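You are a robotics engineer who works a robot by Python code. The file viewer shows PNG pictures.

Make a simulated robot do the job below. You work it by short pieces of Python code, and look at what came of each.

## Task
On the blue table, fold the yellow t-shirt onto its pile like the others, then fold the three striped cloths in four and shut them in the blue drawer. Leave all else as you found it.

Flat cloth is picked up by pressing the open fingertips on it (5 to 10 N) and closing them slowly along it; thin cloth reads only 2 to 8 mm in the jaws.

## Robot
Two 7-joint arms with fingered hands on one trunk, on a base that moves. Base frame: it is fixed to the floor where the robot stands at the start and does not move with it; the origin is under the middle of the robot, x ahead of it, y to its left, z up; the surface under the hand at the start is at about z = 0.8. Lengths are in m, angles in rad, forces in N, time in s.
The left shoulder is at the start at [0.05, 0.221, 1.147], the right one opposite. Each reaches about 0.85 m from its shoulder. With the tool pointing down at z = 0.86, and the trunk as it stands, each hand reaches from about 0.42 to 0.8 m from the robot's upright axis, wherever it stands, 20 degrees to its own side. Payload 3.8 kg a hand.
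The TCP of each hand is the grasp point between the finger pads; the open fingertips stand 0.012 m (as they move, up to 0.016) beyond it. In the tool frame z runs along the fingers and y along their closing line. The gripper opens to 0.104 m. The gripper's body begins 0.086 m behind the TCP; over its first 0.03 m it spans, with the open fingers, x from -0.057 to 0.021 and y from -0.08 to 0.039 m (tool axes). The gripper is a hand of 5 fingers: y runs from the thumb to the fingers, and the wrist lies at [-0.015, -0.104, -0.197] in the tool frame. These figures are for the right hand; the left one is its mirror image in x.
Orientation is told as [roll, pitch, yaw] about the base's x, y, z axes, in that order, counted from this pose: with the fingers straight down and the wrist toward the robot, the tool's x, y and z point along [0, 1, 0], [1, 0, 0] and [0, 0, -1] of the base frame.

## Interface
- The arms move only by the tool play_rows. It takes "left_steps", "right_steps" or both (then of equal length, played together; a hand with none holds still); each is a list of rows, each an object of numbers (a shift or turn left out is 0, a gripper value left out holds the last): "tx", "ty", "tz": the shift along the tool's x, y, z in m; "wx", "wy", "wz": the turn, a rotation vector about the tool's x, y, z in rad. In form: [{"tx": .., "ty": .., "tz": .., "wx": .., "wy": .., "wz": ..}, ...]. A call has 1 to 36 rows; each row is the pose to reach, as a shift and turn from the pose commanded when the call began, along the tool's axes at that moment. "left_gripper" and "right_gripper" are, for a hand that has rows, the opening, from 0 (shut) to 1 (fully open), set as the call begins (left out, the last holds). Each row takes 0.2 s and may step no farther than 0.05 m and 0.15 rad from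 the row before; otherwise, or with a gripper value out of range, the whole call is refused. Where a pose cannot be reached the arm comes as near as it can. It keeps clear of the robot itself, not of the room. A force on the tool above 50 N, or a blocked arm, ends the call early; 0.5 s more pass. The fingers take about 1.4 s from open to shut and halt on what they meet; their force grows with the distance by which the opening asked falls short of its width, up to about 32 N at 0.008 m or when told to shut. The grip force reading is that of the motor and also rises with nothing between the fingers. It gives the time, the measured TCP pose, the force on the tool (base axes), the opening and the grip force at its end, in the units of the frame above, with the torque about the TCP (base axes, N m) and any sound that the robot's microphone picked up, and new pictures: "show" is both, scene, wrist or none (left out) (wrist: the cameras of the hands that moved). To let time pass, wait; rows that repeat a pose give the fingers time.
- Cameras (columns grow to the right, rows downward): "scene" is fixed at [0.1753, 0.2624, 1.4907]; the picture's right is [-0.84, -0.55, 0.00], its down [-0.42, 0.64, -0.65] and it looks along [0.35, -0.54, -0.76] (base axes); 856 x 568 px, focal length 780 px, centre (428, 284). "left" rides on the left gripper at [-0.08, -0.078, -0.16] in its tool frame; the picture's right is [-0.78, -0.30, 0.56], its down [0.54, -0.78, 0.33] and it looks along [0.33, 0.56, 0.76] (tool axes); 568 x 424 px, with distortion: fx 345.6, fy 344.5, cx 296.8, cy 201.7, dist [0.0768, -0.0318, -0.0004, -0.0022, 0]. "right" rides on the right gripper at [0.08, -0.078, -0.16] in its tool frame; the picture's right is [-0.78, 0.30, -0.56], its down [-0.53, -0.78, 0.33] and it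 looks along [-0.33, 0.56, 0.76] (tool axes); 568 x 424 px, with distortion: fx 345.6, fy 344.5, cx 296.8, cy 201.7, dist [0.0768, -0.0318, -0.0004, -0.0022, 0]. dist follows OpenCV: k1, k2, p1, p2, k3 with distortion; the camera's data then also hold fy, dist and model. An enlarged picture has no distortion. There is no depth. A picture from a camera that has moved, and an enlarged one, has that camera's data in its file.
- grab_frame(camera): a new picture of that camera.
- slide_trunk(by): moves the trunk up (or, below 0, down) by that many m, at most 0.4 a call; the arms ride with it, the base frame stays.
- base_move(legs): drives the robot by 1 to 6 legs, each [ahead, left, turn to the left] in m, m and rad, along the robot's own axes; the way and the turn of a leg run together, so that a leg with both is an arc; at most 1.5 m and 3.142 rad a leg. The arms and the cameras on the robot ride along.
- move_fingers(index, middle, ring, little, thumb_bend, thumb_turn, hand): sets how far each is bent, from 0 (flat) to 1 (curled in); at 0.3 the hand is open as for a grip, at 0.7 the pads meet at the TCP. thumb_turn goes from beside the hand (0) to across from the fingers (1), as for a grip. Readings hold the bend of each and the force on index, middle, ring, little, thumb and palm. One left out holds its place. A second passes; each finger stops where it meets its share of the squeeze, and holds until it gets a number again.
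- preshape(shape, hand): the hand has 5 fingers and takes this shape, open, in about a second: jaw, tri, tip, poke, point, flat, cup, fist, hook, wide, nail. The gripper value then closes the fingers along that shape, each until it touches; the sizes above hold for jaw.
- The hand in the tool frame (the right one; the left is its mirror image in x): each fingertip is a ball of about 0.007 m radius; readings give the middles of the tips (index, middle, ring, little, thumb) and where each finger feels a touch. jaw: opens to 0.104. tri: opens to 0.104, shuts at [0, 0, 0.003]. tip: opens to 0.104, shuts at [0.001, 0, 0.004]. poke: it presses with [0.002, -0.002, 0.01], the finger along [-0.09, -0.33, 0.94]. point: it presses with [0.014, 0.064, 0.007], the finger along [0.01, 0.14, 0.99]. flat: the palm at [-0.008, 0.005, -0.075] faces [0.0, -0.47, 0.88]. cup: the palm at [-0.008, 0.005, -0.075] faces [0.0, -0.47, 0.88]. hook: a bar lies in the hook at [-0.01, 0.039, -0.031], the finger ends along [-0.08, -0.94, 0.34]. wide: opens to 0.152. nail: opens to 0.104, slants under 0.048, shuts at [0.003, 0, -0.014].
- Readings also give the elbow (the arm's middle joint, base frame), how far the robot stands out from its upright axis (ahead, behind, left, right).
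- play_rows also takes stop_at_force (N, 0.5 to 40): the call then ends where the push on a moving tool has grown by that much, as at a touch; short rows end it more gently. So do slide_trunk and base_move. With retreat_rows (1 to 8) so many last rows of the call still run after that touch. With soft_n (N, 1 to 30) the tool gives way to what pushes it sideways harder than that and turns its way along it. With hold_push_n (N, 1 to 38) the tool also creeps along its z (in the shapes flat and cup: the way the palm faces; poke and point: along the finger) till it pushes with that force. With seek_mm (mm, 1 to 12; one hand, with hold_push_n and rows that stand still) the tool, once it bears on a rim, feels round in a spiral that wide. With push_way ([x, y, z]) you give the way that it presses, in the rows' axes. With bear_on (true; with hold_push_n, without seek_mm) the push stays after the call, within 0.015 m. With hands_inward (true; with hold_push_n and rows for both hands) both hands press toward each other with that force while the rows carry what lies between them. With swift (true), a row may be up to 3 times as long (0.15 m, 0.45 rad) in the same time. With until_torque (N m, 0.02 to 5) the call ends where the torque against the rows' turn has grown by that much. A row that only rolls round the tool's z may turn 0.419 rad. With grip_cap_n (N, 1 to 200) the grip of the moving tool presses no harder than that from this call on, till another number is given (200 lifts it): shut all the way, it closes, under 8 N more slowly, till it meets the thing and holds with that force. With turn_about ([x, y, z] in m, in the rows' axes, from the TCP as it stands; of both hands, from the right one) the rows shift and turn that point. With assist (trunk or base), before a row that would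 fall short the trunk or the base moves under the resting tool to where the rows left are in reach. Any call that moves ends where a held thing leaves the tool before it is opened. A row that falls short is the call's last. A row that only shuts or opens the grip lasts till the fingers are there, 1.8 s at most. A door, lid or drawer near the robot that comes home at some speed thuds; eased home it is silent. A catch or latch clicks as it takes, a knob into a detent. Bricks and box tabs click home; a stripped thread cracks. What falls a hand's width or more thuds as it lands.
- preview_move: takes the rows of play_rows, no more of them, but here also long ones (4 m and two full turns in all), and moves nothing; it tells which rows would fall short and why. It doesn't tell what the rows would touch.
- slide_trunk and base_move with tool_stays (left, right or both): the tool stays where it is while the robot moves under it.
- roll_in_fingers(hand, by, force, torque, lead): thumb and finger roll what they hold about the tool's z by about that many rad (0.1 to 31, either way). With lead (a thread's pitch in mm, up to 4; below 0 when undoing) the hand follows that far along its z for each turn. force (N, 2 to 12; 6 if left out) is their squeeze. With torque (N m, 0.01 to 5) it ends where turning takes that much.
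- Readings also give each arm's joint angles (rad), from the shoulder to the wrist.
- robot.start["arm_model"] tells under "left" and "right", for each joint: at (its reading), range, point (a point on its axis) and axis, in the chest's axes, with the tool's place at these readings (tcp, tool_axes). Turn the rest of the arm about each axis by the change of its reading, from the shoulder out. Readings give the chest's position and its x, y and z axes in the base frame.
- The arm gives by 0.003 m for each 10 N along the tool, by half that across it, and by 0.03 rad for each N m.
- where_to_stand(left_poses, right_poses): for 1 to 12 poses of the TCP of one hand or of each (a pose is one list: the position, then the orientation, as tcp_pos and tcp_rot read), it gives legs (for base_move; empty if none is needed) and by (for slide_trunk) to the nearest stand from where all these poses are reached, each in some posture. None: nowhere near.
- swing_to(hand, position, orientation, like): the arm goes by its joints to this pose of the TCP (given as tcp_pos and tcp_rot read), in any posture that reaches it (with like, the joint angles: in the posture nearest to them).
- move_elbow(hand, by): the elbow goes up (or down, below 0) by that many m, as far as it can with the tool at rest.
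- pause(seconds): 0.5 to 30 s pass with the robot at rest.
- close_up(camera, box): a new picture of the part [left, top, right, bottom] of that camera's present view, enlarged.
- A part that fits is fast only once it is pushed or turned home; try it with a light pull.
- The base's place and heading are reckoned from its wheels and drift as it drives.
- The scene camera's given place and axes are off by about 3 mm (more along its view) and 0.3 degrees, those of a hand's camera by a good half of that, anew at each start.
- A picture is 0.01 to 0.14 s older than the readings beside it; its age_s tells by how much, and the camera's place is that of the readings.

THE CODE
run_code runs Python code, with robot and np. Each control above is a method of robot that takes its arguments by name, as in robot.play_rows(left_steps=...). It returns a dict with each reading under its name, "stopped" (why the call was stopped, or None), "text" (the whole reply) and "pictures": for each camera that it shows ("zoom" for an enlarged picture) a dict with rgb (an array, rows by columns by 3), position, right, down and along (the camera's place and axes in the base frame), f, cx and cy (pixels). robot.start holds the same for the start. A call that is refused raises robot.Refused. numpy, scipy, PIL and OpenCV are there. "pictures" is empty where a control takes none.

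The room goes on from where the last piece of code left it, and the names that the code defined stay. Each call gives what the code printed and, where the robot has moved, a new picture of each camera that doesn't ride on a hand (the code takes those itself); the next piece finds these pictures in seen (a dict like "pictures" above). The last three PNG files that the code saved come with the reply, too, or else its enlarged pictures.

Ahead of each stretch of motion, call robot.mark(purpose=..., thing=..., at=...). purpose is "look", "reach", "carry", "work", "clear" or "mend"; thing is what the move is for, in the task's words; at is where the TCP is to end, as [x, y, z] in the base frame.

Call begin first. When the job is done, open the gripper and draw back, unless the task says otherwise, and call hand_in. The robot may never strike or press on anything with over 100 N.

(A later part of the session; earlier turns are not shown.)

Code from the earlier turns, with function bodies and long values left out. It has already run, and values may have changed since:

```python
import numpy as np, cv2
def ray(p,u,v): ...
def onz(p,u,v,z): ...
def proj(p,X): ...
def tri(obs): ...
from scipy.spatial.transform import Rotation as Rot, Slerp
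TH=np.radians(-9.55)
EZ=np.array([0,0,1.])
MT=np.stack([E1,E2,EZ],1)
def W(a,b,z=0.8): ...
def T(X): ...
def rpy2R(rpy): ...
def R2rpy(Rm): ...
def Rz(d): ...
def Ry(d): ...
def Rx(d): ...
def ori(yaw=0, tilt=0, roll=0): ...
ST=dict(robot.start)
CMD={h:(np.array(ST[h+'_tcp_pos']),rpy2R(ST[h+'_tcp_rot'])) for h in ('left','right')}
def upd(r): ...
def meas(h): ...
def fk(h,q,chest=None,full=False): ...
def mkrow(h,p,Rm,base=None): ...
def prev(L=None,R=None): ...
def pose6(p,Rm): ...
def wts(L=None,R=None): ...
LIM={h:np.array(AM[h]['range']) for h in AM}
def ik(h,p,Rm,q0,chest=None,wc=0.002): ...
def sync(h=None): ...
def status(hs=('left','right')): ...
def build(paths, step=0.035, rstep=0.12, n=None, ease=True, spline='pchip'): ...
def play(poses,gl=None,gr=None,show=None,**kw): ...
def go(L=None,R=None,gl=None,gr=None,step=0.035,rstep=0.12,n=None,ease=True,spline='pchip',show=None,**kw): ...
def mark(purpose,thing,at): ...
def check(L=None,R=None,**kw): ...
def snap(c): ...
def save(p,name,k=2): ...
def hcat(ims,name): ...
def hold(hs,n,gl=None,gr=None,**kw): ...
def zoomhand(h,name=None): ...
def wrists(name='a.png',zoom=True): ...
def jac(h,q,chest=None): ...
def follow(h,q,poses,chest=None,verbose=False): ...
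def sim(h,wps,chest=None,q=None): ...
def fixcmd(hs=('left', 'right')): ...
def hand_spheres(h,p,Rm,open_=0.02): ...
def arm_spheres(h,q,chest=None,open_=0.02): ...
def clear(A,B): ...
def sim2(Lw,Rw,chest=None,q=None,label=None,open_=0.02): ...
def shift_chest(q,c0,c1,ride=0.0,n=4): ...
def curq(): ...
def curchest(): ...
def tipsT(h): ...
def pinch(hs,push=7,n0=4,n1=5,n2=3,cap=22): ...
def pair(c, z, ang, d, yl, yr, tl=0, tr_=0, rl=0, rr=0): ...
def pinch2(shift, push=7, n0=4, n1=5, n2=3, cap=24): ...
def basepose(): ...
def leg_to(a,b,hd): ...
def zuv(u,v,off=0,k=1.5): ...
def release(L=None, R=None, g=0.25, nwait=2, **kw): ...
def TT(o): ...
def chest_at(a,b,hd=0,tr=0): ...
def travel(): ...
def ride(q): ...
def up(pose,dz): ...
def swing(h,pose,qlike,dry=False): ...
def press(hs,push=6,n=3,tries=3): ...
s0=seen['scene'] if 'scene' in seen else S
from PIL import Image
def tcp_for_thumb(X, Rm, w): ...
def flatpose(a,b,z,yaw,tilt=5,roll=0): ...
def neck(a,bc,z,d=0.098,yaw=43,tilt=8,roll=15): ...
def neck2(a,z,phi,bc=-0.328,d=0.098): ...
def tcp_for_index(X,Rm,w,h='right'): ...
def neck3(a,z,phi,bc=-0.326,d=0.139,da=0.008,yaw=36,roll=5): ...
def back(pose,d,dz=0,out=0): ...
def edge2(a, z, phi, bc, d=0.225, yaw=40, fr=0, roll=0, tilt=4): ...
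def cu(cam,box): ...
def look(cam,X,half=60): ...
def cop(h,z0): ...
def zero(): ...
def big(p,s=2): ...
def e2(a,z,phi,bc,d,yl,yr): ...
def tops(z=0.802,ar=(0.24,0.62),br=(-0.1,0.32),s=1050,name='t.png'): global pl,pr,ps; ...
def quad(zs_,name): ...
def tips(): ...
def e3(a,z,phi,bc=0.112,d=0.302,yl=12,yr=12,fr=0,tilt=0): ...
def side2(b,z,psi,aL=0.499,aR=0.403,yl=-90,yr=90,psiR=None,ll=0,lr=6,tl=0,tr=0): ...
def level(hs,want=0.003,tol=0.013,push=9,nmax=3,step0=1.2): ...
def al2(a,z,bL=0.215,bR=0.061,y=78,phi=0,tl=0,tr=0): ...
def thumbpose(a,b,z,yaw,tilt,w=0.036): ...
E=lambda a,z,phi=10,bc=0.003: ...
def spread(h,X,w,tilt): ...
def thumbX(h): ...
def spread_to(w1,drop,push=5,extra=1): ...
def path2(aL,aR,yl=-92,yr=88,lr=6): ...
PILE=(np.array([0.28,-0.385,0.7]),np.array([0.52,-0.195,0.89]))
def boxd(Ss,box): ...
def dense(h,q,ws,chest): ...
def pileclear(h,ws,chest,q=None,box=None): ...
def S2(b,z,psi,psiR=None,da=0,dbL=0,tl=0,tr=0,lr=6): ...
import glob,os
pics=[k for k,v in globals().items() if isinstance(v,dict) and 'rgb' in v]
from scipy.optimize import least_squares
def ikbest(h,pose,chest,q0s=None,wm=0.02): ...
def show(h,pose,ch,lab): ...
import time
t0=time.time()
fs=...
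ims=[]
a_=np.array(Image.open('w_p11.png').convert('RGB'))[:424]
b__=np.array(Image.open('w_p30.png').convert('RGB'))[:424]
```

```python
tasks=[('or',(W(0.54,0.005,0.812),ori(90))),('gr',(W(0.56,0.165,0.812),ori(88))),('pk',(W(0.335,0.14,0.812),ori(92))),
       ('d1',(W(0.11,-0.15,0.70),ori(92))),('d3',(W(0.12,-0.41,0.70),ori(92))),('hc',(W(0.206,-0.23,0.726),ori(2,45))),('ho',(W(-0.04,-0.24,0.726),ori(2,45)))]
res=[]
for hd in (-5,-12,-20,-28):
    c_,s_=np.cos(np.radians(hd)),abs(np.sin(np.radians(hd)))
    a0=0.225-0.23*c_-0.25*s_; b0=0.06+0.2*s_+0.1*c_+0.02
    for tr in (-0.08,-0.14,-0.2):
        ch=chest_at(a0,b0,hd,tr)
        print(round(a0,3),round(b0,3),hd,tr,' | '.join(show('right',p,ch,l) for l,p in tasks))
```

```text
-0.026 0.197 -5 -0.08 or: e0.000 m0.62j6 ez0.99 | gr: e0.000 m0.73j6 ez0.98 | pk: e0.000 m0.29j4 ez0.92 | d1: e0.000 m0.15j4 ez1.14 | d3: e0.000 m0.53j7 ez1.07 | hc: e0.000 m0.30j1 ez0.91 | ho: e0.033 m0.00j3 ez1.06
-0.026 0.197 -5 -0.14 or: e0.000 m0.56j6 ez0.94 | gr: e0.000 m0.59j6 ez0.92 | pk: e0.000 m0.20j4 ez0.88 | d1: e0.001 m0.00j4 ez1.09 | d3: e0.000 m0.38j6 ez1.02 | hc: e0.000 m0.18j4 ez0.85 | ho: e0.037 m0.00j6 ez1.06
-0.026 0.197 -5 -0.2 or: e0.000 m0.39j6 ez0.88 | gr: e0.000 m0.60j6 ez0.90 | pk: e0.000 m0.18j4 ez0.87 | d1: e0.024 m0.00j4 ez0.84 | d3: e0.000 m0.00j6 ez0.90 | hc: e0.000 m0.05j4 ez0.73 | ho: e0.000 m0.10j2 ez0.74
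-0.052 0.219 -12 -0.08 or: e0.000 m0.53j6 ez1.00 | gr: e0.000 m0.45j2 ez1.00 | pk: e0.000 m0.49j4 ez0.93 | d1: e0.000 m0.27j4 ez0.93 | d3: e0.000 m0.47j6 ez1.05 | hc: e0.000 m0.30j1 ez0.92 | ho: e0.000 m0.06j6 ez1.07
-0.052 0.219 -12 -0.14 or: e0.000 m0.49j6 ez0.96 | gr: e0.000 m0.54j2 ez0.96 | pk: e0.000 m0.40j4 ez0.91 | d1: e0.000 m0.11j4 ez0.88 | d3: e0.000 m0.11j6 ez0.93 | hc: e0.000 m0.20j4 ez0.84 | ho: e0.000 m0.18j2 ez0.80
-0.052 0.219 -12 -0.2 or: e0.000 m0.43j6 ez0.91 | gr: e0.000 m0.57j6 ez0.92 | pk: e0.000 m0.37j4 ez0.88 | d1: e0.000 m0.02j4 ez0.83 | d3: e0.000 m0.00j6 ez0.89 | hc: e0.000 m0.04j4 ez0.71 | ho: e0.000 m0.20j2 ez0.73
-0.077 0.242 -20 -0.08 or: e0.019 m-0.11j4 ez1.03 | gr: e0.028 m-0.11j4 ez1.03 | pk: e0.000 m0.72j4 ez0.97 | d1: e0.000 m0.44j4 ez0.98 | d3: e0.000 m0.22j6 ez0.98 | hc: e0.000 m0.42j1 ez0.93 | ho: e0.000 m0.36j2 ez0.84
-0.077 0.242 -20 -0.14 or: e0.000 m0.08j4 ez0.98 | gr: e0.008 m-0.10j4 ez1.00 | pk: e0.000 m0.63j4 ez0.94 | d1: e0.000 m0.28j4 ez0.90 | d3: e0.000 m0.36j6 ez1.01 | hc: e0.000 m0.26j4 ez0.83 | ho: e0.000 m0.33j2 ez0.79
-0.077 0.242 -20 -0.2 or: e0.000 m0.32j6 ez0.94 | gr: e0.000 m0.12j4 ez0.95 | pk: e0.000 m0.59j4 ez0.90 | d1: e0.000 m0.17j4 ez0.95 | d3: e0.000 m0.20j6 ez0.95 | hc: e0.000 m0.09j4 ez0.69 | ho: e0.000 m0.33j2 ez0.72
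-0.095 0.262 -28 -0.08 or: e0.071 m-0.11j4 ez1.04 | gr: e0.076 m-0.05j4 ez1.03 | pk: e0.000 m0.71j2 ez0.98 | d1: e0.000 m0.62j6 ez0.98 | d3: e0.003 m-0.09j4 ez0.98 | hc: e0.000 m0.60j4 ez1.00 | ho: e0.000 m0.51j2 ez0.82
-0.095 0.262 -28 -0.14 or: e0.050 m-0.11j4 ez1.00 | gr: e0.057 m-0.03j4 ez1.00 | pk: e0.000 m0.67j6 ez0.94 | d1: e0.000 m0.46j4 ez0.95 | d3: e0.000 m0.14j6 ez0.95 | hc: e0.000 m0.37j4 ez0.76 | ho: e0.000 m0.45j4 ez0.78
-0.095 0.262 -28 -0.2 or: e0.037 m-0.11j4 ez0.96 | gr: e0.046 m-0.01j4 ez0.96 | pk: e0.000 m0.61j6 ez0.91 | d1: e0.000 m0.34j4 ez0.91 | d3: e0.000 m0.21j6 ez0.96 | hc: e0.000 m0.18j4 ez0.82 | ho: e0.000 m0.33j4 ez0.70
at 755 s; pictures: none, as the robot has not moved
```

```python
def qpath(h,ws,chest,q=None,lab='',box=None):
    q=ST[h+'_joint angles'] if q is None else q
    D,seg=dense(h,q,ws,chest); o=follow(h,q,D,chest); Q=np.array([x[0] for x in o])
    marg=np.minimum(Q-LIM[h][:,0],LIM[h][:,1]-Q); marg[:,3]=np.minimum(marg[:,3],Q[:,3]-0.3)
    er=np.array([x[1] for x in o]); i,j=np.unravel_index(marg.argmin(),marg.shape)
    c=[boxd(arm_spheres(h,x[0],chest,0.04),box or PILE) for x in o]; k=int(np.argmin([x[0] for x in c]))
    TB=(np.array([0.23,-0.62,0.77]),np.array([0.95,1.2,0.80]))
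    c2=[boxd(arm_spheres(h,x[0],chest,0.04)[8:],TB) for x in o]; k2=int(np.argmin([x[0] for x in c2]))
    print(lab,f"err {er.max():.3f}@{seg[er.argmax()]} marg {marg.min():.2f} j{j+1}@{seg[i]} pile {c[k][0]}#{c[k][1]}@{seg[k]} table {c2[k2][0]}#{c2[k2][1]+8}@{seg[k2]} q {Q[-1].round(2)} elb {o[-1][2].round(2)}")
    return Q[-1]
for st in ((-0.11,0.265,-28),(-0.15,0.27,-35),(-0.2,0.24,-30)):
    for tr in (-0.01,-0.07):
        for tl in (45,30):
            ch=chest_at(*st,tr)
            ws=[(W(0.30,-0.03,0.93),ori(40,10)),(W(0.15,-0.22,0.82),ori(5,tl)),(W(0.206,-0.25,0.726),ori(2,tl)),(W(-0.045,-0.26,0.726),ori(2,tl))]
            qpath('right',ws,ch,lab=str((st,tr,tl)))
```

```text
((-0.11, 0.265, -28), -0.01, 45) err 0.000@1 marg 0.06 j5@3 pile 0.037#1@1 table 0.089#8@2 q [-0.77  0.7   0.46  1.56  2.81 -0.99 -2.18] elb [-0.4  -0.06  0.99]
((-0.11, 0.265, -28), -0.01, 30) err 0.017@1 marg 0.23 j1@3 pile 0.033#1@2 table 0.072#8@2 q [-0.93  0.77  0.57  1.75  2.58 -0.74 -1.91] elb [-0.41 -0.07  1.02]
((-0.11, 0.265, -28), -0.07, 45) err 0.313@3 marg 0.06 j2@3 pile -0.012#0@3 table 0.079#8@0 q [ 2.23  2.51 -2.44  1.79  2.79 -0.97 -2.06] elb [-0.41 -0.04  0.96]
((-0.11, 0.265, -28), -0.07, 30) err 0.052@2 marg 0.04 j3@2 pile 0.034#1@1 table 0.079#8@0 q [ 1.98  2.38 -2.31  1.96  2.71 -0.72 -1.89] elb [-0.42 -0.07  1.01]
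((-0.15, 0.27, -35), -0.01, 45) err 0.000@1 marg 0.34 j5@3 pile 0.037#1@1 table 0.089#8@2 q [-0.45  0.69  0.31  1.55  2.53 -0.92 -1.97] elb [-0.43 -0.04  0.94]
((-0.15, 0.27, -35), -0.01, 30) err 0.000@1 marg 0.49 j5@3 pile 0.033#1@2 table 0.072#8@2 q [-0.58  0.89  0.31  1.73  2.37 -0.66 -1.71] elb [-0.45 -0.08  0.99]
((-0.15, 0.27, -35), -0.07, 45) err 0.000@1 marg 0.35 j5@3 pile 0.037#1@1 table 0.082#8@0 q [-0.59  0.68  0.53  1.81  2.51 -0.88 -1.82] elb [-0.44 -0.03  0.9 ]
((-0.15, 0.27, -35), -0.07, 30) err 0.000@1 marg 0.38 j1@3 pile 0.033#1@2 table 0.072#8@2 q [-0.77  0.87  0.62  1.96  2.33 -0.67 -1.54] elb [-0.46 -0.07  0.95]
((-0.2, 0.24, -30), -0.01, 45) err 0.000@1 marg 0.44 j5@3 pile 0.037#1@1 table 0.089#8@2 q [-0.5   0.56  0.36  1.67  2.42 -0.82 -1.93] elb [-0.46 -0.06  0.93]
((-0.2, 0.24, -30), -0.01, 30) err 0.000@2 marg 0.50 j1@3 pile 0.033#1@2 table 0.072#8@2 q [-0.65  0.83  0.33  1.85  2.31 -0.52 -1.65] elb [-0.48 -0.11  0.98]
((-0.2, 0.24, -30), -0.07, 45) err 0.000@1 marg 0.38 j5@3 pile 0.037#1@1 table 0.082#8@0 q [-0.65  0.61  0.53  1.93  2.49 -0.75 -1.83] elb [-0.48 -0.06  0.9 ]
((-0.2, 0.24, -30), -0.07, 30) err 0.000@3 marg 0.40 j4@1 pile 0.033#1@2 table 0.072#8@2 q [ 0.42  1.88 -1.22  2.07  1.1   0.64  0.12] elb [-0.39 -0.24  1.13]
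at 755 s; pictures: none, as the robot has not moved
```

```python
mark('reach','blue drawer',W(0.15,-0.22,0.83))
r=upd(robot.base_move(legs=[leg_to(-0.16,0.27,-35)])); sync()
status(); print(ST['stands out'])
tops(0.804,(0.20,0.70),(-0.15,0.35),900,'t.png'); wrists('a.png',False)
```

```text
left T [0.4326 0.0837 0.8856] cmd [0.4326 0.0837 0.8856] yaw/tilt/roll [-121.3    7.7   -0.4] F [ 0.4 -0.1  1.4] w 0.022 gf 0.1 ff [0.0, 0.0, 0.0, 0.1, 0.1, 0.0] q [1.021, 0.483, -0.374, 1.147, 1.395, -1.667, -1.206]
right T [0.3337 0.1422 0.8853] cmd [0.3337 0.1422 0.8853] yaw/tilt/roll [58.9 -5.  -4.1] F [1.5 0.2 0.3] w 0.0217 gf 0.1 ff [0.0, 0.0, 0.1, 0.0, 0.0, 0.0] q [1.36, -0.023, -1.232, 1.253, 1.321, -1.241, -0.534]
t 757.8 stopped None base [-0.1618  0.2718] -36.06 chest [-0.1471  0.2621  1.1425] bow 8.8 [-0.216, 0.241]
[0.65, 0.36, 0.42, 0.35]
at 758 s; pictures: scene, t.png, a.png
```

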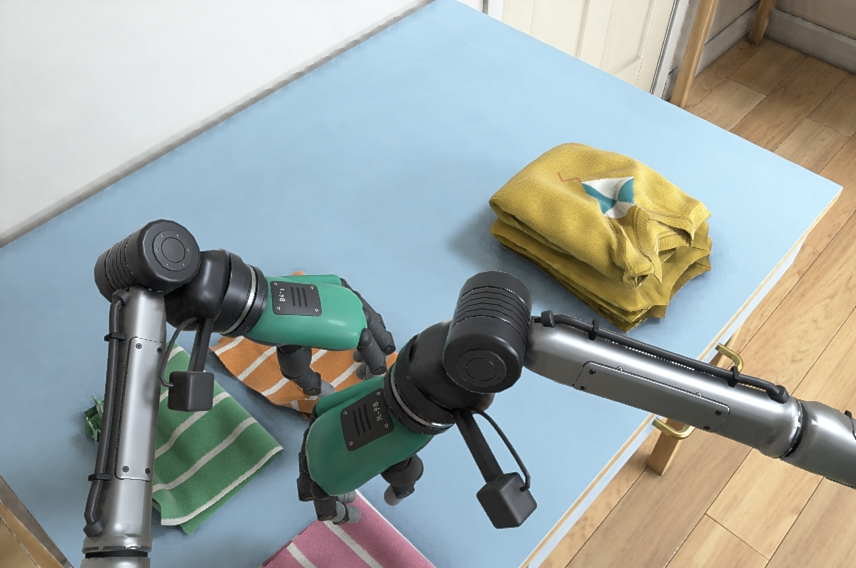

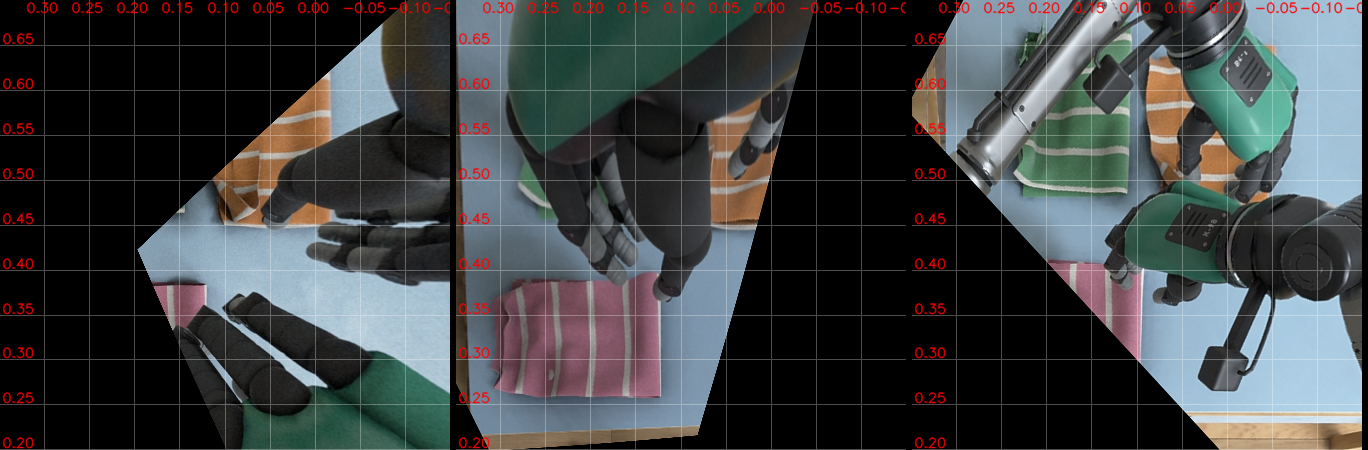

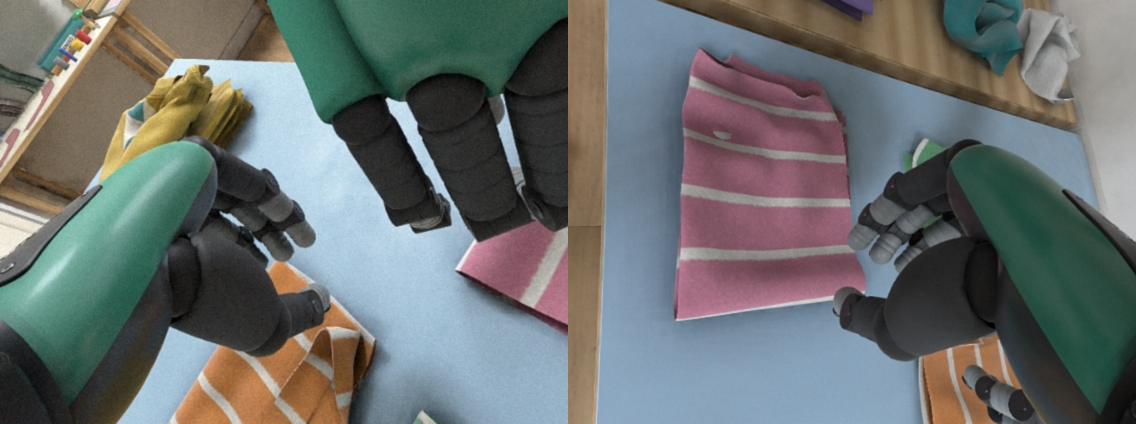

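```python
a0,b0,h0=basepose()
def rel(x,y,z,yaw=0,tilt=0):
    a0,b0,h0=basepose(); d=Rz(h0)@np.array([x,y,0]); return (W(a0+d[0],b0+d[1],z),ori(h0+yaw,tilt))
Lw=[rel(0.52,0.24,0.97,-45,5),rel(0.44,0.32,1.0,-15,8),rel(0.38,0.37,1.0,10,10)]
Rw=[(W(0.30,0.02,0.925),ori(40,8)),(W(0.19,-0.12,0.90),ori(18,25)),(W(0.135,-0.225,0.80),ori(4,42))]
sim2(Lw,Rw,open_=0.04); qpath('right',Rw+[(W(0.206,-0.25,0.726),ori(3,42)),(W(-0.045,-0.26,0.726),ori(3,42))],None)
check(L=Lw,R=Rw,step=0.042,rstep=0.13)
```

```text
l: err 0.019@2 marg 0.01 j4@2 elb [0.13 0.6  0.94] | r: err 0.000@2 marg 0.50 j4@1 elb [-0.37 -0.13  0.95] |  clear (0.018, 3, 4) @ 0
 err 0.000@2 marg 0.32 j5@4 pile 0.038#1@3 table 0.086#8@3 q [-0.42  0.78  0.23  1.57  2.54 -0.85 -1.95] elb [-0.44 -0.06  0.95]
15 rows; left hand would fall short: row 14, 15 (row 14: joint 4 at its end (1 is at the shoulder); short by 0.013 m and 0.087 rad; the last pose is in reach with the trunk moved by -0.1 m; with assist the robot looks for a place from which the rows are in reach)
at 758 s; pictures: scene
```

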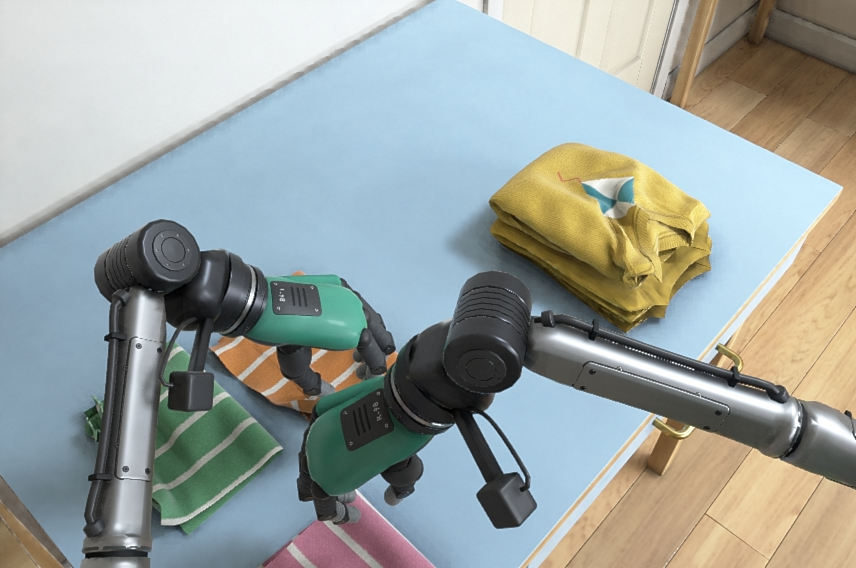

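```python
Lw=[rel(0.56,0.24,0.97,-45,5),rel(0.50,0.34,1.0,-15,5),rel(0.45,0.42,1.02,8,5)]
Rw=[(W(0.275,0.02,0.92),ori(40,8)),(W(0.18,-0.125,0.895),ori(18,25)),(W(0.135,-0.225,0.80),ori(4,42))]
sim2(Lw,Rw,open_=0.04)
check(L=Lw,R=Rw,step=0.042,rstep=0.13)
mark('reach','blue drawer',Rw[-1][0])
go(L=Lw,R=Rw,gr=0.34,step=0.042,rstep=0.13)
status()
pr=snap('right'); Image.fromarray(pr['rgb']).resize((1136,848),Image.LANCZOS).save('a.png')
```

```text
l: err 0.000@0 marg 0.33 j6@2 elb [0.26 0.45 0.97] | r: err 0.000@2 marg 0.49 j4@1 elb [-0.37 -0.13  0.95] |  clear (0.037, 3, 4) @ 0
15 rows; every row is in reach
left T [0.4488 0.3474 1.02  ] cmd [0.4492 0.3465 1.02  ] yaw/tilt/roll [-27.9   5.1  -0.1] F [ 0.1 -1.   1. ] w 0.022 gf 0.1 ff [0.1, 0.1, 0.0, 0.0, 0.0, 0.0] q [0.257, 0.906, 0.517, 2.182, 0.922, -1.716, 0.302]
right T [ 0.1345 -0.2248  0.7999] cmd [ 0.135 -0.225  0.8  ] yaw/tilt/roll [ 3.8 42.2 -0. ] F [ 1.2 -0.1  1.5] w 0.035 gf 0.1 ff [0.0, 0.1, 0.0, 0.0, 0.0, 0.1] q [0.044, 0.848, -0.185, 1.754, 2.185, -0.436, -1.454]
t 761.2 stopped None base [-0.1618  0.2716] -36.06 chest [-0.1471  0.2625  1.1421] bow 8.8 [-0.216, 0.241]
at 761 s; pictures: scene, a.png
```

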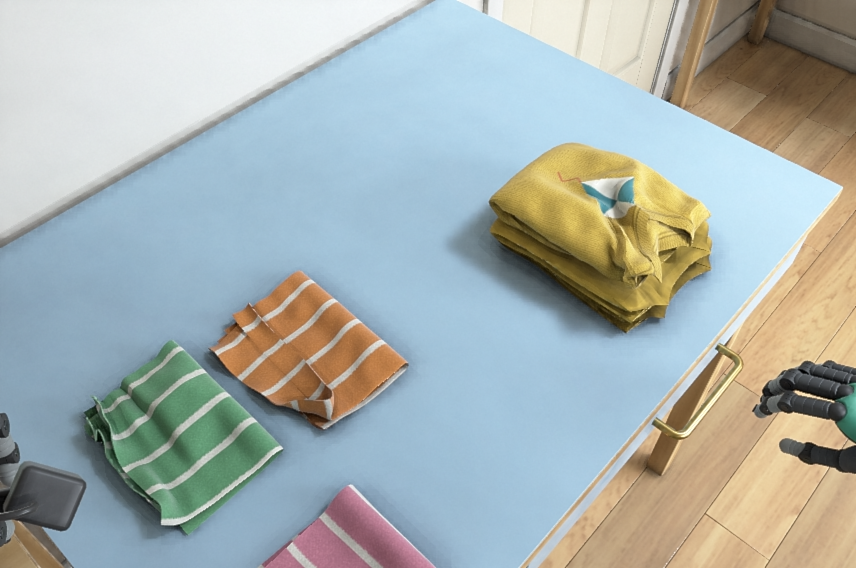

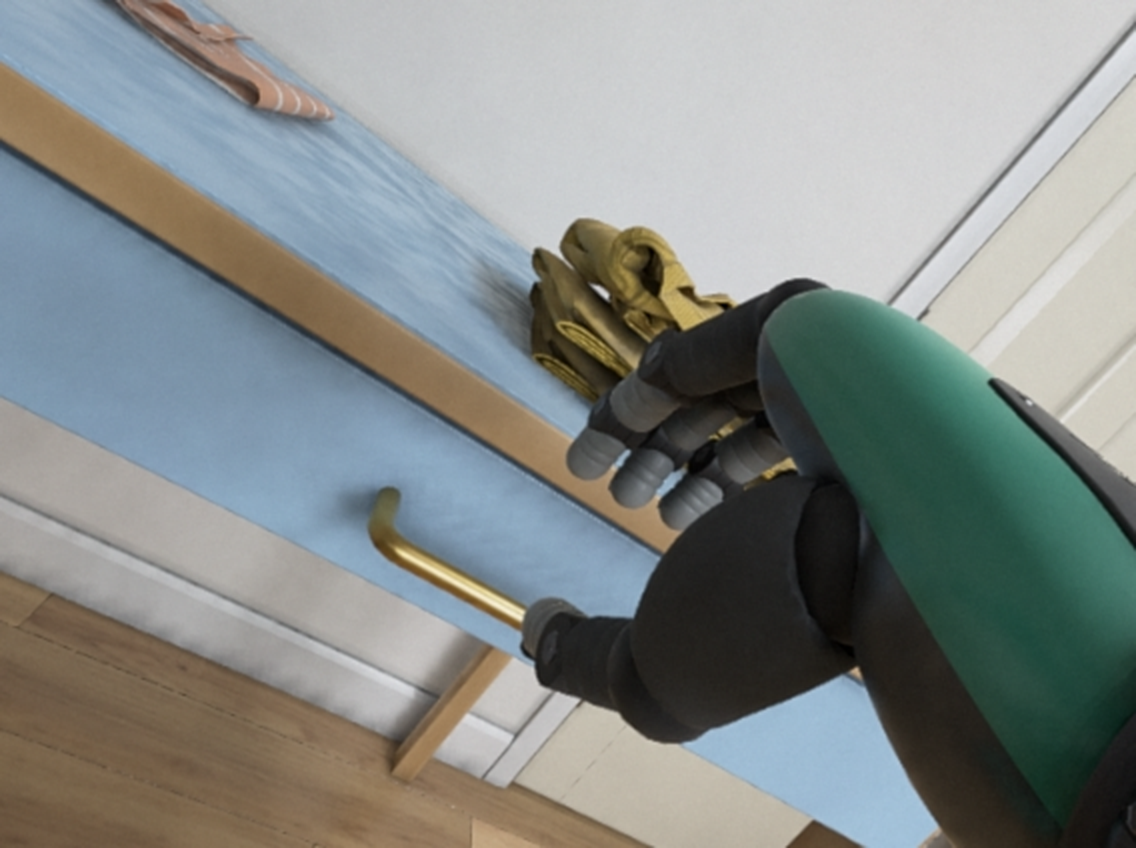

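```python
def rayT(p,u,v):
    X=T(onz(p,u,v,0.0)); C=T(np.array(p['position'])); d=np.array(X,float)-np.array(C,float); return np.array(C,float),d/np.linalg.norm(d)
e1_=T(onz(pr,0/2,62/2,0.8)); e2_=T(onz(pr,585/2,432/2,0.8)); print('table edge',e1_,e2_)
ang=np.degrees(np.arctan2(e2_[0]-e1_[0],e1_[1]-e2_[1])); print('frame',ang)
nrm=np.array([np.cos(np.radians(ang)),np.sin(np.radians(ang)),0]); d0=nrm@np.array(e1_)
def onplane(p,u,v,off):
    C,d=rayT(p,u,v); t=(d0+off-nrm@C)/(nrm@d); return (C+d*t).round(4)
print('band low',onplane(pr,0,69,0),onplane(pr,330,276.5,0))
for off in (0.0,0.004,0.008):
    print(off,'post',onplane(pr,194,248.5,off),'front bottom',onplane(pr,0,198.5,off),onplane(pr,250,325,off))
for z_ in (0.72,0.726,0.732): print('bar',T(onz(pr,200,276,z_)),T(onz(pr,260,308.5,z_)))
ps=snap('scene')
print('scene bar',T(onz(ps,682,435,0.726)),T(onz(ps,739,365,0.726)),'edge',T(onz(ps,521,567,0.8)),T(onz(ps,842,187,0.8)))
print(tipsT('right'))
print('scene thumb',T(onz(ps,789,447,0.781)))
```

```text
table edge [ 0.2035 -0.0257  0.8   ] [ 0.2342 -0.237   0.8   ]
frame 8.260851658653925
band low [ 0.2046 -0.0334  0.7807] [ 0.2441 -0.3054  0.7703]
0.0 post [ 0.2269 -0.1871  0.733 ] front bottom [ 0.2091 -0.0645  0.7034] [ 0.2394 -0.2728  0.6897]
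0.004 post [ 0.231  -0.1876  0.7309] front bottom [ 0.2129 -0.063   0.7008] [ 0.2437 -0.2747  0.6869]
0.008 post [ 0.2351 -0.1881  0.7288] front bottom [ 0.2168 -0.0616  0.6982] [ 0.248  -0.2765  0.6841]
bar [ 0.2175 -0.203   0.72  ] [ 0.2204 -0.262   0.72  ]
bar [ 0.2072 -0.201   0.726 ] [ 0.2099 -0.2577  0.726 ]
bar [ 0.1969 -0.1991  0.732 ] [ 0.1994 -0.2533  0.732 ]
scene bar [ 0.2143 -0.218   0.726 ] [ 0.2134 -0.3453  0.726 ] edge [0.2422 0.0436 0.8   ] [ 0.2428 -0.6276  0.8   ]
[[ 0.1547 -0.2177  0.8137]
 [ 0.1564 -0.2346  0.8137]
 [ 0.155  -0.2508  0.8163]
 [ 0.1492 -0.2669  0.8271]
 [ 0.1167 -0.226   0.7816]]
scene thumb [ 0.1213 -0.243   0.781 ]
at 761 s; pictures: none, as the robot has not moved
```

```python
RH=ori(2.6,44); bar=W(0.2098,-0.256,0.726)
pg=bar+RH[:,2]*0.004-RH[:,1]*0.002
mark('reach','blue drawer handle',pg)
go(R=[(pg-RH[:,2]*0.05+EZ*0.003,RH),(pg-RH[:,2]*0.022,RH)],gr=0.26,step=0.03)
go(R=[(pg,RH)],n=4,ease=False,stop_at_force=4)
status(['right'])
zs=[zoomhand('right'),look('scene',(0.21,-0.28,0.726),70)]
quad(zs,'q.png')
```

```text
right T [ 0.2104 -0.2552  0.7224] cmd [ 0.2111 -0.2559  0.7217] yaw/tilt/roll [ 2.7 44.  -0.1] F [-0.1  0.2 -0.1] w 0.0266 gf 0.1 ff [0.0, 0.0, 0.0, 0.0, 0.0, 0.1] q [0.374, 0.501, -0.276, 1.213, 2.166, -0.613, -1.738]
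t 764.0 stopped None base [-0.1618  0.2716] -36.06 chest [-0.1471  0.2625  1.1426] bow 8.8 [-0.216, 0.241]
at 764 s; pictures: scene, q.png
```

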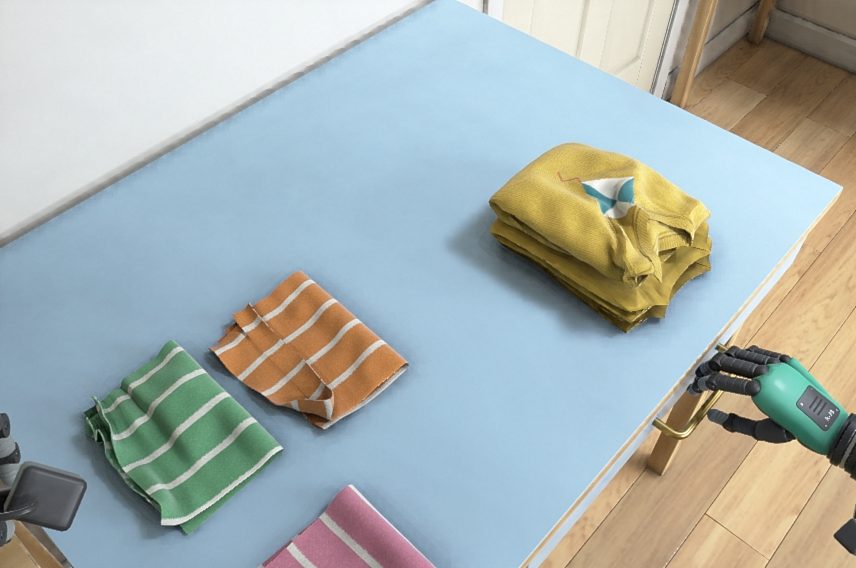

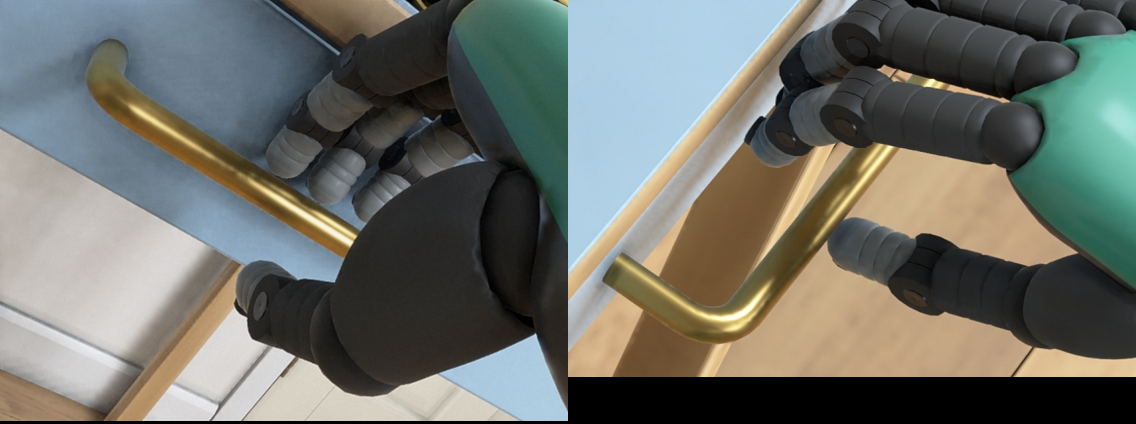

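```python
zq=zs[0]; k=zq['rgb'].shape[1]/568
C1,d1=rayT(pr,200,276); _,d2=rayT(pr,260,308.5); n1=np.cross(d1,d2)
for uv in ((150,133),(330,232)):
    C,d=rayT(zq,uv[0]*k,uv[1]*k); t=(n1@(C1-C))/(n1@d); X=C+d*t
    p,Rm=meas('right'); print(X.round(4),(Rm.T@(W(*X)-p)).round(4))
print(TT([(pr,194,248.5),(zq,112*k,50*k)]))
```

```text
[ 0.2184 -0.2087  0.7197] [0.0461 0.0055 0.009 ]
[ 0.2091 -0.269   0.7268] [-0.0137  0.0017 -0.0045]
(array([ 0.2302, -0.1871,  0.7311]), array([0.0004, 0.0004]))
at 764 s; pictures: none, as the robot has not moved
```

```python
mark('work','blue drawer',CMD['right'][0]-MT@Rz(2.6)@np.array([0.25,0,0]))
hold(['right'],3,gr=0,grip_cap_n=26)
status(['right']); tips(); print(ST['right_touch'])
Z0=zero()
AX=MT@Rz(2.6)@np.array([1.0,0,0])
```

```text
right T [ 0.2116 -0.2555  0.7213] cmd [ 0.2111 -0.2559  0.7217] yaw/tilt/roll [ 3.5 43.9 -1. ] F [ 2.4 -0.7 -0.1] w 0.0 gf 26.2 ff [12.7, 4.1, 1.9, 10.5, 25.5, 0.1] q [0.375, 0.497, -0.276, 1.211, 2.162, -0.613, -1.751]
t 765.9 stopped None base [-0.1618  0.2716] -36.06 chest [-0.1467  0.2624  1.1425] bow 8.8 [-0.216, 0.241]
left [[-0.006, 0.018, 0.0034], [0.0114, 0.0185, 0.0044], [0.0003, -0.018, 0.0028]]
right [[0.0077, 0.0045, 0.0047], [-0.0097, 0.0017, 0.0029], [0.0, -0.0058, 0.0023]]
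[[0.0069, 0.0044, -0.005], [-0.0087, 0.0009, -0.002], [-0.0277, 0.003, -0.004], [-0.0429, 0.0038, -0.0097], [0.0009, -0.0041, -0.0047]]
at 766 s; pictures: scene
```

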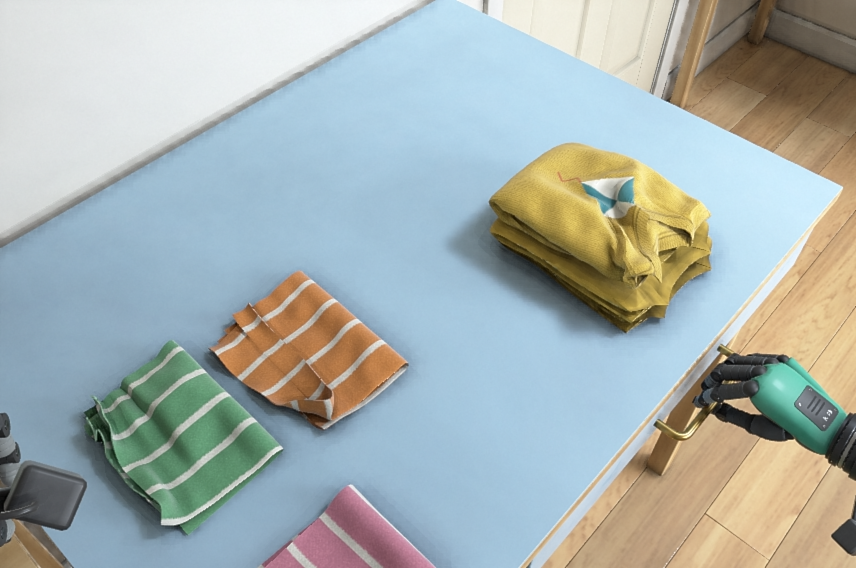

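```python
p0,Rm=CMD['right']
go(R=[(p0-AX*0.18,Rm)],step=0.016,soft_n=6)
status(['right']); print(ST['right_touch'])
pr=snap('right'); Image.fromarray(pr['rgb']).resize((1136,848),Image.LANCZOS).save('a.png')
```

```text
right T [ 0.0316 -0.2627  0.7217] cmd [ 0.0316 -0.2627  0.7217] yaw/tilt/roll [ 3.5 44.  -1. ] F [2.3 1.9 0.2] w 0.0 gf 25.1 ff [14.1, 4.3, 2.0, 8.0, 25.9, 0.1] q [-0.155, 0.635, 0.129, 1.497, 2.3, -0.824, -1.831]
t 769.0 stopped None base [-0.1618  0.2716] -36.06 chest [-0.1466  0.2627  1.1427] bow 8.8 [-0.216, 0.241]
[[0.0044, 0.0032, -0.004], [-0.0081, 0.0003, -0.0016], [-0.0281, 0.0027, -0.005], [-0.0428, 0.0054, -0.0106], [0.0001, -0.0038, -0.0055]]
at 769 s; pictures: scene, a.png
```

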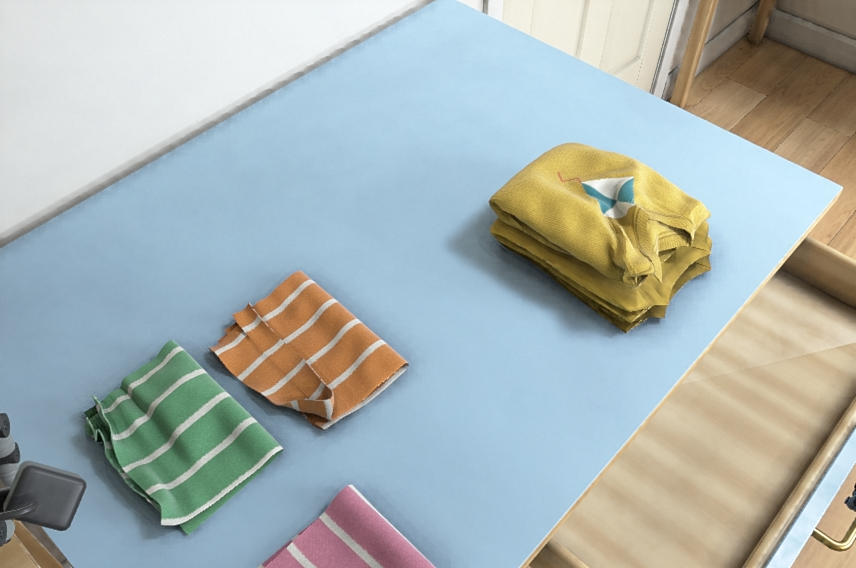

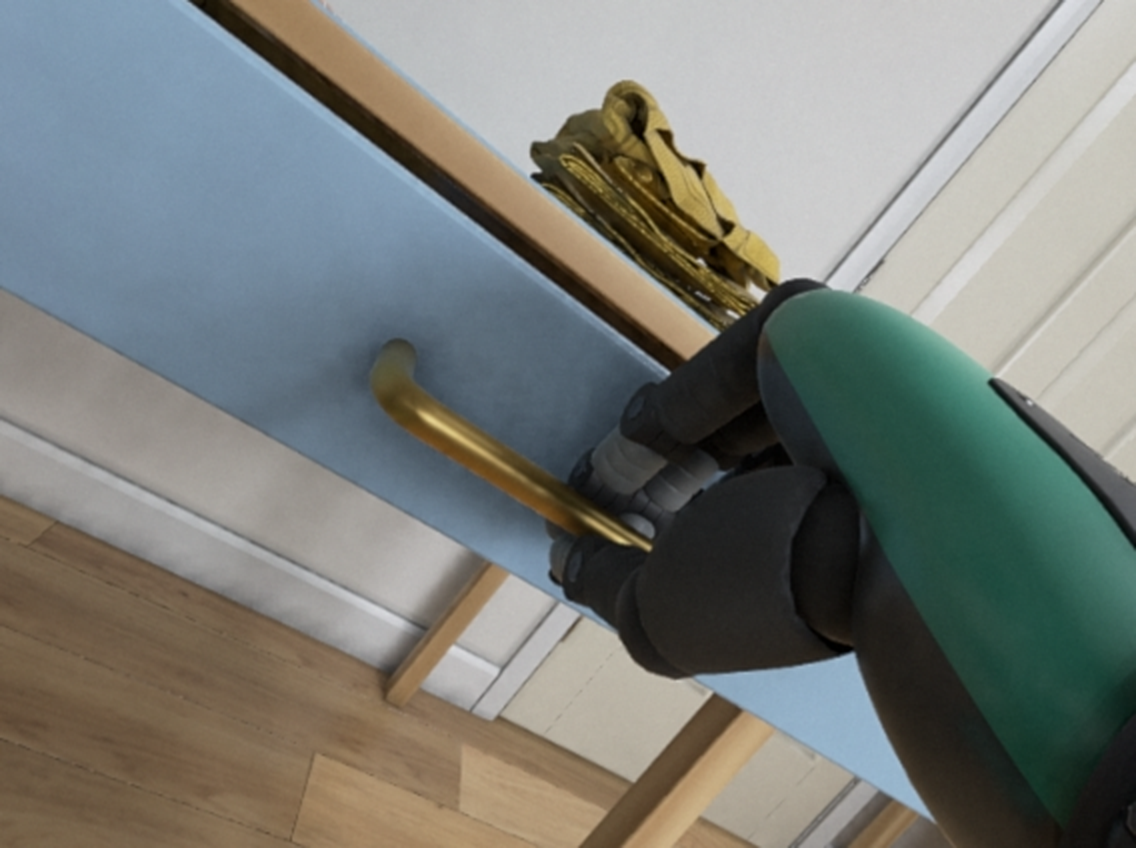

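```python
p0,Rm=CMD['right']
AX=MT@Rz(2.3)@np.array([1.0,0,0])
qpath('right',[(p0-AX*0.09,Rm)],None)
go(R=[(p0-AX*0.09,Rm)],n=8,ease=False,stop_at_force=9)
status(['right'])
ps=snap('scene')
for z_ in (0.69,0.755): print(z_,[T(onz(ps,u,v,z_)).round(3).tolist() for u,v in ((780,270),(856,313),(808,238),(856,265),(553,541),(585,567))])
```

```text
err 0.000@0 marg 0.47 j5@0 pile 0.258#1@0 table 0.308#8@0 q [-0.37  0.65  0.33  1.5   2.39 -0.98 -1.91] elb [-0.43 -0.03  0.93]
right T [-0.0583 -0.2662  0.7223] cmd [-0.0583 -0.2663  0.7217] yaw/tilt/roll [ 3.5 44.  -1. ] F [ 3.1  1.7 -0.1] w 0.0 gf 26.1 ff [14.1, 0.0, 2.0, 8.1, 25.9, 0.0] q [-0.367, 0.639, 0.335, 1.506, 2.379, -0.991, -1.901]
t 773.0 stopped None base [-0.1618  0.2716] -36.06 chest [-0.1469  0.2627  1.1428] bow 8.8 [-0.216, 0.241]
0.69 [[0.252, -0.555, 0.69], [0.145, -0.553, 0.69], [0.251, -0.638, 0.69], [0.18, -0.635, 0.69], [0.252, -0.04, 0.69], [0.212, -0.04, 0.69]]
0.755 [[0.242, -0.487, 0.755], [0.144, -0.485, 0.755], [0.241, -0.563, 0.755], [0.176, -0.56, 0.755], [0.242, -0.013, 0.755], [0.205, -0.013, 0.755]]
at 773 s; pictures: scene
```

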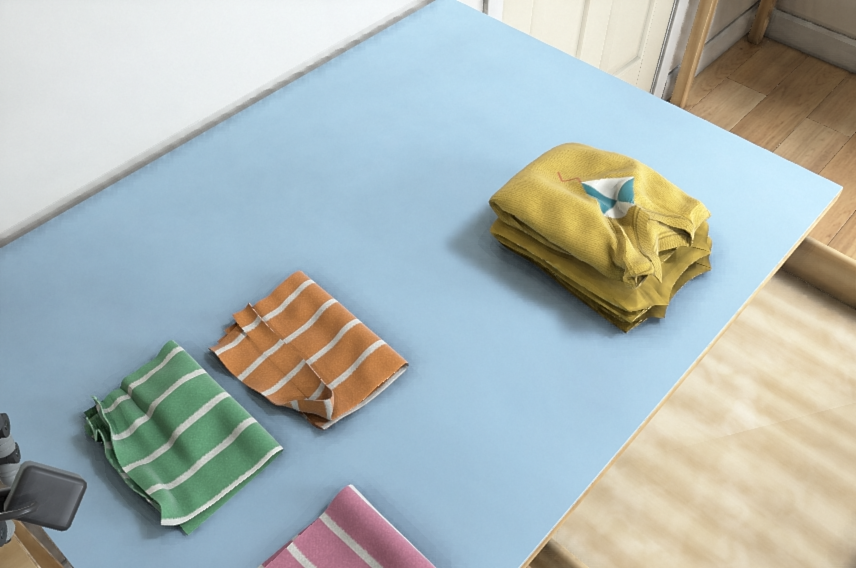

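```python
p0,Rm=CMD['right']
out=[(p0-Rm[:,2]*0.035,Rm),(W(-0.07,-0.27,0.83),ori(8,36)),(W(0.13,-0.14,0.915),ori(45,14)),(W(0.30,0.10,0.895),ori(86,0))]
pick=[(W(0.318,0.139,0.812),ori(90))]
lay=[(W(0.318,0.14,0.99),ori(90)),(W(0.11,-0.02,0.98),ori(92)),(W(0.11,-0.03,0.85),ori(92)),(W(0.11,-0.10,0.77),ori(92)),(W(0.11,-0.17,0.705),ori(92)),(W(0.11,-0.17,0.85),ori(92))]
for st in ((-0.162,0.272,-36),(-0.13,0.26,-28),(-0.1,0.26,-22),(-0.05,0.235,-12)):
  for tr in (-0.01,-0.05,-0.09):
    ch=chest_at(*st,tr); print(st,tr)
    q=qpath('right',out+pick,ch,lab='  pick'); qpath('right',lay,ch,q,lab='  lay ')
```

```text
(-0.162, 0.272, -36) -0.01
  pick err 0.234@4 marg 0.01 j5@3 pile 0.111#1@2 table 0.179#8@3 q [-0.96  2.55  0.97  1.93  2.55 -0.87 -1.42] elb [-0.14 -0.19  1.23]
  lay  err 0.192@0 marg 0.01 j1@5 pile 0.116#8@5 table 0.115#8@3 q [-1.02  2.51  0.66  1.4   2.75 -1.24 -2.06] elb [-0.15 -0.2   1.21]
(-0.162, 0.272, -36) -0.05
  pick err 0.238@4 marg 0.11 j2@3 pile 0.111#1@2 table 0.179#8@3 q [-0.86  2.46  1.03  2.01  2.52 -0.93 -1.35] elb [-0.16 -0.21  1.19]
  lay  err 0.193@0 marg 0.00 j1@4 pile 0.095#10@4 table 0.071#8@4 q [-0.81  2.48  0.61  1.51  2.78 -1.26 -2.02] elb [-0.16 -0.21  1.2 ]
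(-0.162, 0.272, -36) -0.09
  pick err 0.199@4 marg 0.06 j2@3 pile 0.111#1@2 table 0.169#8@4 q [-0.9   2.51  1.24  1.94  2.44 -1.04 -1.19] elb [-0.12 -0.22  1.13]
  lay  err 0.187@0 marg 0.03 j1@4 pile 0.09#10@4 table 0.066#8@4 q [-0.82  2.28  0.93  1.6   2.53 -1.4  -1.78] elb [-0.19 -0.24  1.12]
(-0.13, 0.26, -28) -0.01
  pick err 0.161@4 marg 0.03 j1@3 pile 0.111#1@2 table 0.15#8@4 q [-1.12  2.46  1.04  1.92  2.35 -0.83 -1.27] elb [-0.05 -0.22  1.19]
  lay  err 0.124@0 marg 0.00 j1@4 pile 0.096#10@4 table 0.076#8@4 q [-0.82  2.18  0.51  1.7   2.59 -1.16 -1.97] elb [-0.15 -0.24  1.21]
(-0.13, 0.26, -28) -0.05
  pick err 0.108@4 marg 0.00 j1@3 pile 0.111#1@2 table 0.118#8@4 q [-1.15  2.55  1.19  1.83  2.29 -0.89 -1.16] elb [-0.01 -0.21  1.13]
  lay  err 0.113@0 marg 0.00 j1@0 pile 0.09#10@4 table 0.066#8@4 q [-0.77  1.99  0.73  1.8   2.41 -1.31 -1.78] elb [-0.18 -0.25  1.15]
(-0.13, 0.26, -28) -0.09
  pick err 0.100@4 marg 0.01 j1@3 pile 0.111#1@2 table 0.103#8@4 q [-1.14  2.51  1.33  1.88  2.21 -0.98 -1.04] elb [-0.01 -0.22  1.08]
  lay  err 0.150@0 marg 0.01 j2@1 pile 0.09#10@4 table 0.066#8@4 q [-0.82  1.86  1.03  1.87  2.32 -1.47 -1.62] elb [-0.2  -0.26  1.08]
(-0.1, 0.26, -22) -0.01
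  pick err 0.116@4 marg 0.00 j1@3 pile 0.111#1@2 table 0.132#8@4 q [-1.15  2.37  1.03  1.97  2.27 -0.78 -1.19] elb [ 0.   -0.22  1.18]
  lay  err 0.043@0 marg 0.00 j1@4 pile 0.09#10@4 table 0.066#8@4 q [-0.5   1.84  0.27  1.88  2.36 -1.23 -1.86] elb [-0.17 -0.25  1.19]
(-0.1, 0.26, -22) -0.05
  pick err 0.060@4 marg 0.00 j1@3 pile 0.111#1@2 table 0.106#8@4 q [-1.15  2.49  1.15  1.88  2.24 -0.83 -1.08] elb [ 0.05 -0.21  1.13]
  lay  err 0.029@0 marg 0.01 j2@0 pile 0.09#10@4 table 0.066#8@4 q [-0.83  1.59  0.91  1.96  2.18 -1.48 -1.65] elb [-0.2  -0.25  1.09]
(-0.1, 0.26, -22) -0.09
  pick err 0.027@4 marg 0.00 j1@3 pile 0.111#1@2 table 0.092#8@4 q [-1.15  2.53  1.32  1.86  2.17 -0.93 -0.95] elb [ 0.08 -0.2   1.08]
  lay  err 0.022@0 marg 0.00 j2@0 pile 0.09#10@4 table 0.066#8@4 q [-0.92  1.52  1.21  2.03  2.21 -1.59 -1.56] elb [-0.2  -0.25  1.04]
(-0.05, 0.235, -12) -0.01
  pick err 0.000@4 marg 0.00 j1@4 pile 0.018#1@0 table 0.063#8@0 q [-1.15  2.53  0.89  1.95  2.25 -0.52 -1.03] elb [ 0.17 -0.19  1.18]
  lay  err 0.036@2 marg 0.03 j4@1 pile 0.09#10@4 table 0.066#8@4 q [-0.86  1.03  0.9   2.17  1.89 -1.64 -1.63] elb [-0.2  -0.23  1.05]
(-0.05, 0.235, -12) -0.05
  pick err 0.008@3 marg 0.00 j1@4 pile 0.025#1@0 table 0.074#8@0 q [-1.15  2.39  1.1   2.05  2.04 -0.69 -0.8 ] elb [ 0.16 -0.22  1.13]
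  lay  err 0.045@2 marg 0.02 j1@3 pile 0.09#10@4 table 0.066#8@4 q [-1.06  1.04  1.22  2.25  2.04 -1.64 -1.62] elb [-0.2  -0.23  1.04]
(-0.05, 0.235, -12) -0.09
  pick err 0.029@3 marg 0.00 j1@3 pile 0.044#4@0 table 0.087#8@4 q [-1.15  2.31  1.3   2.14  1.96 -0.84 -0.67] elb [ 0.16 -0.24  1.07]
  lay  err 0.062@2 marg 0.00 j1@2 pile 0.09#10@4 table 0.066#8@4 q [-1.04  0.99  1.41  2.3   2.16 -1.73 -1.56] elb [-0.19 -0.23  1.01]
at 773 s; pictures: none, as the robot has not moved
```

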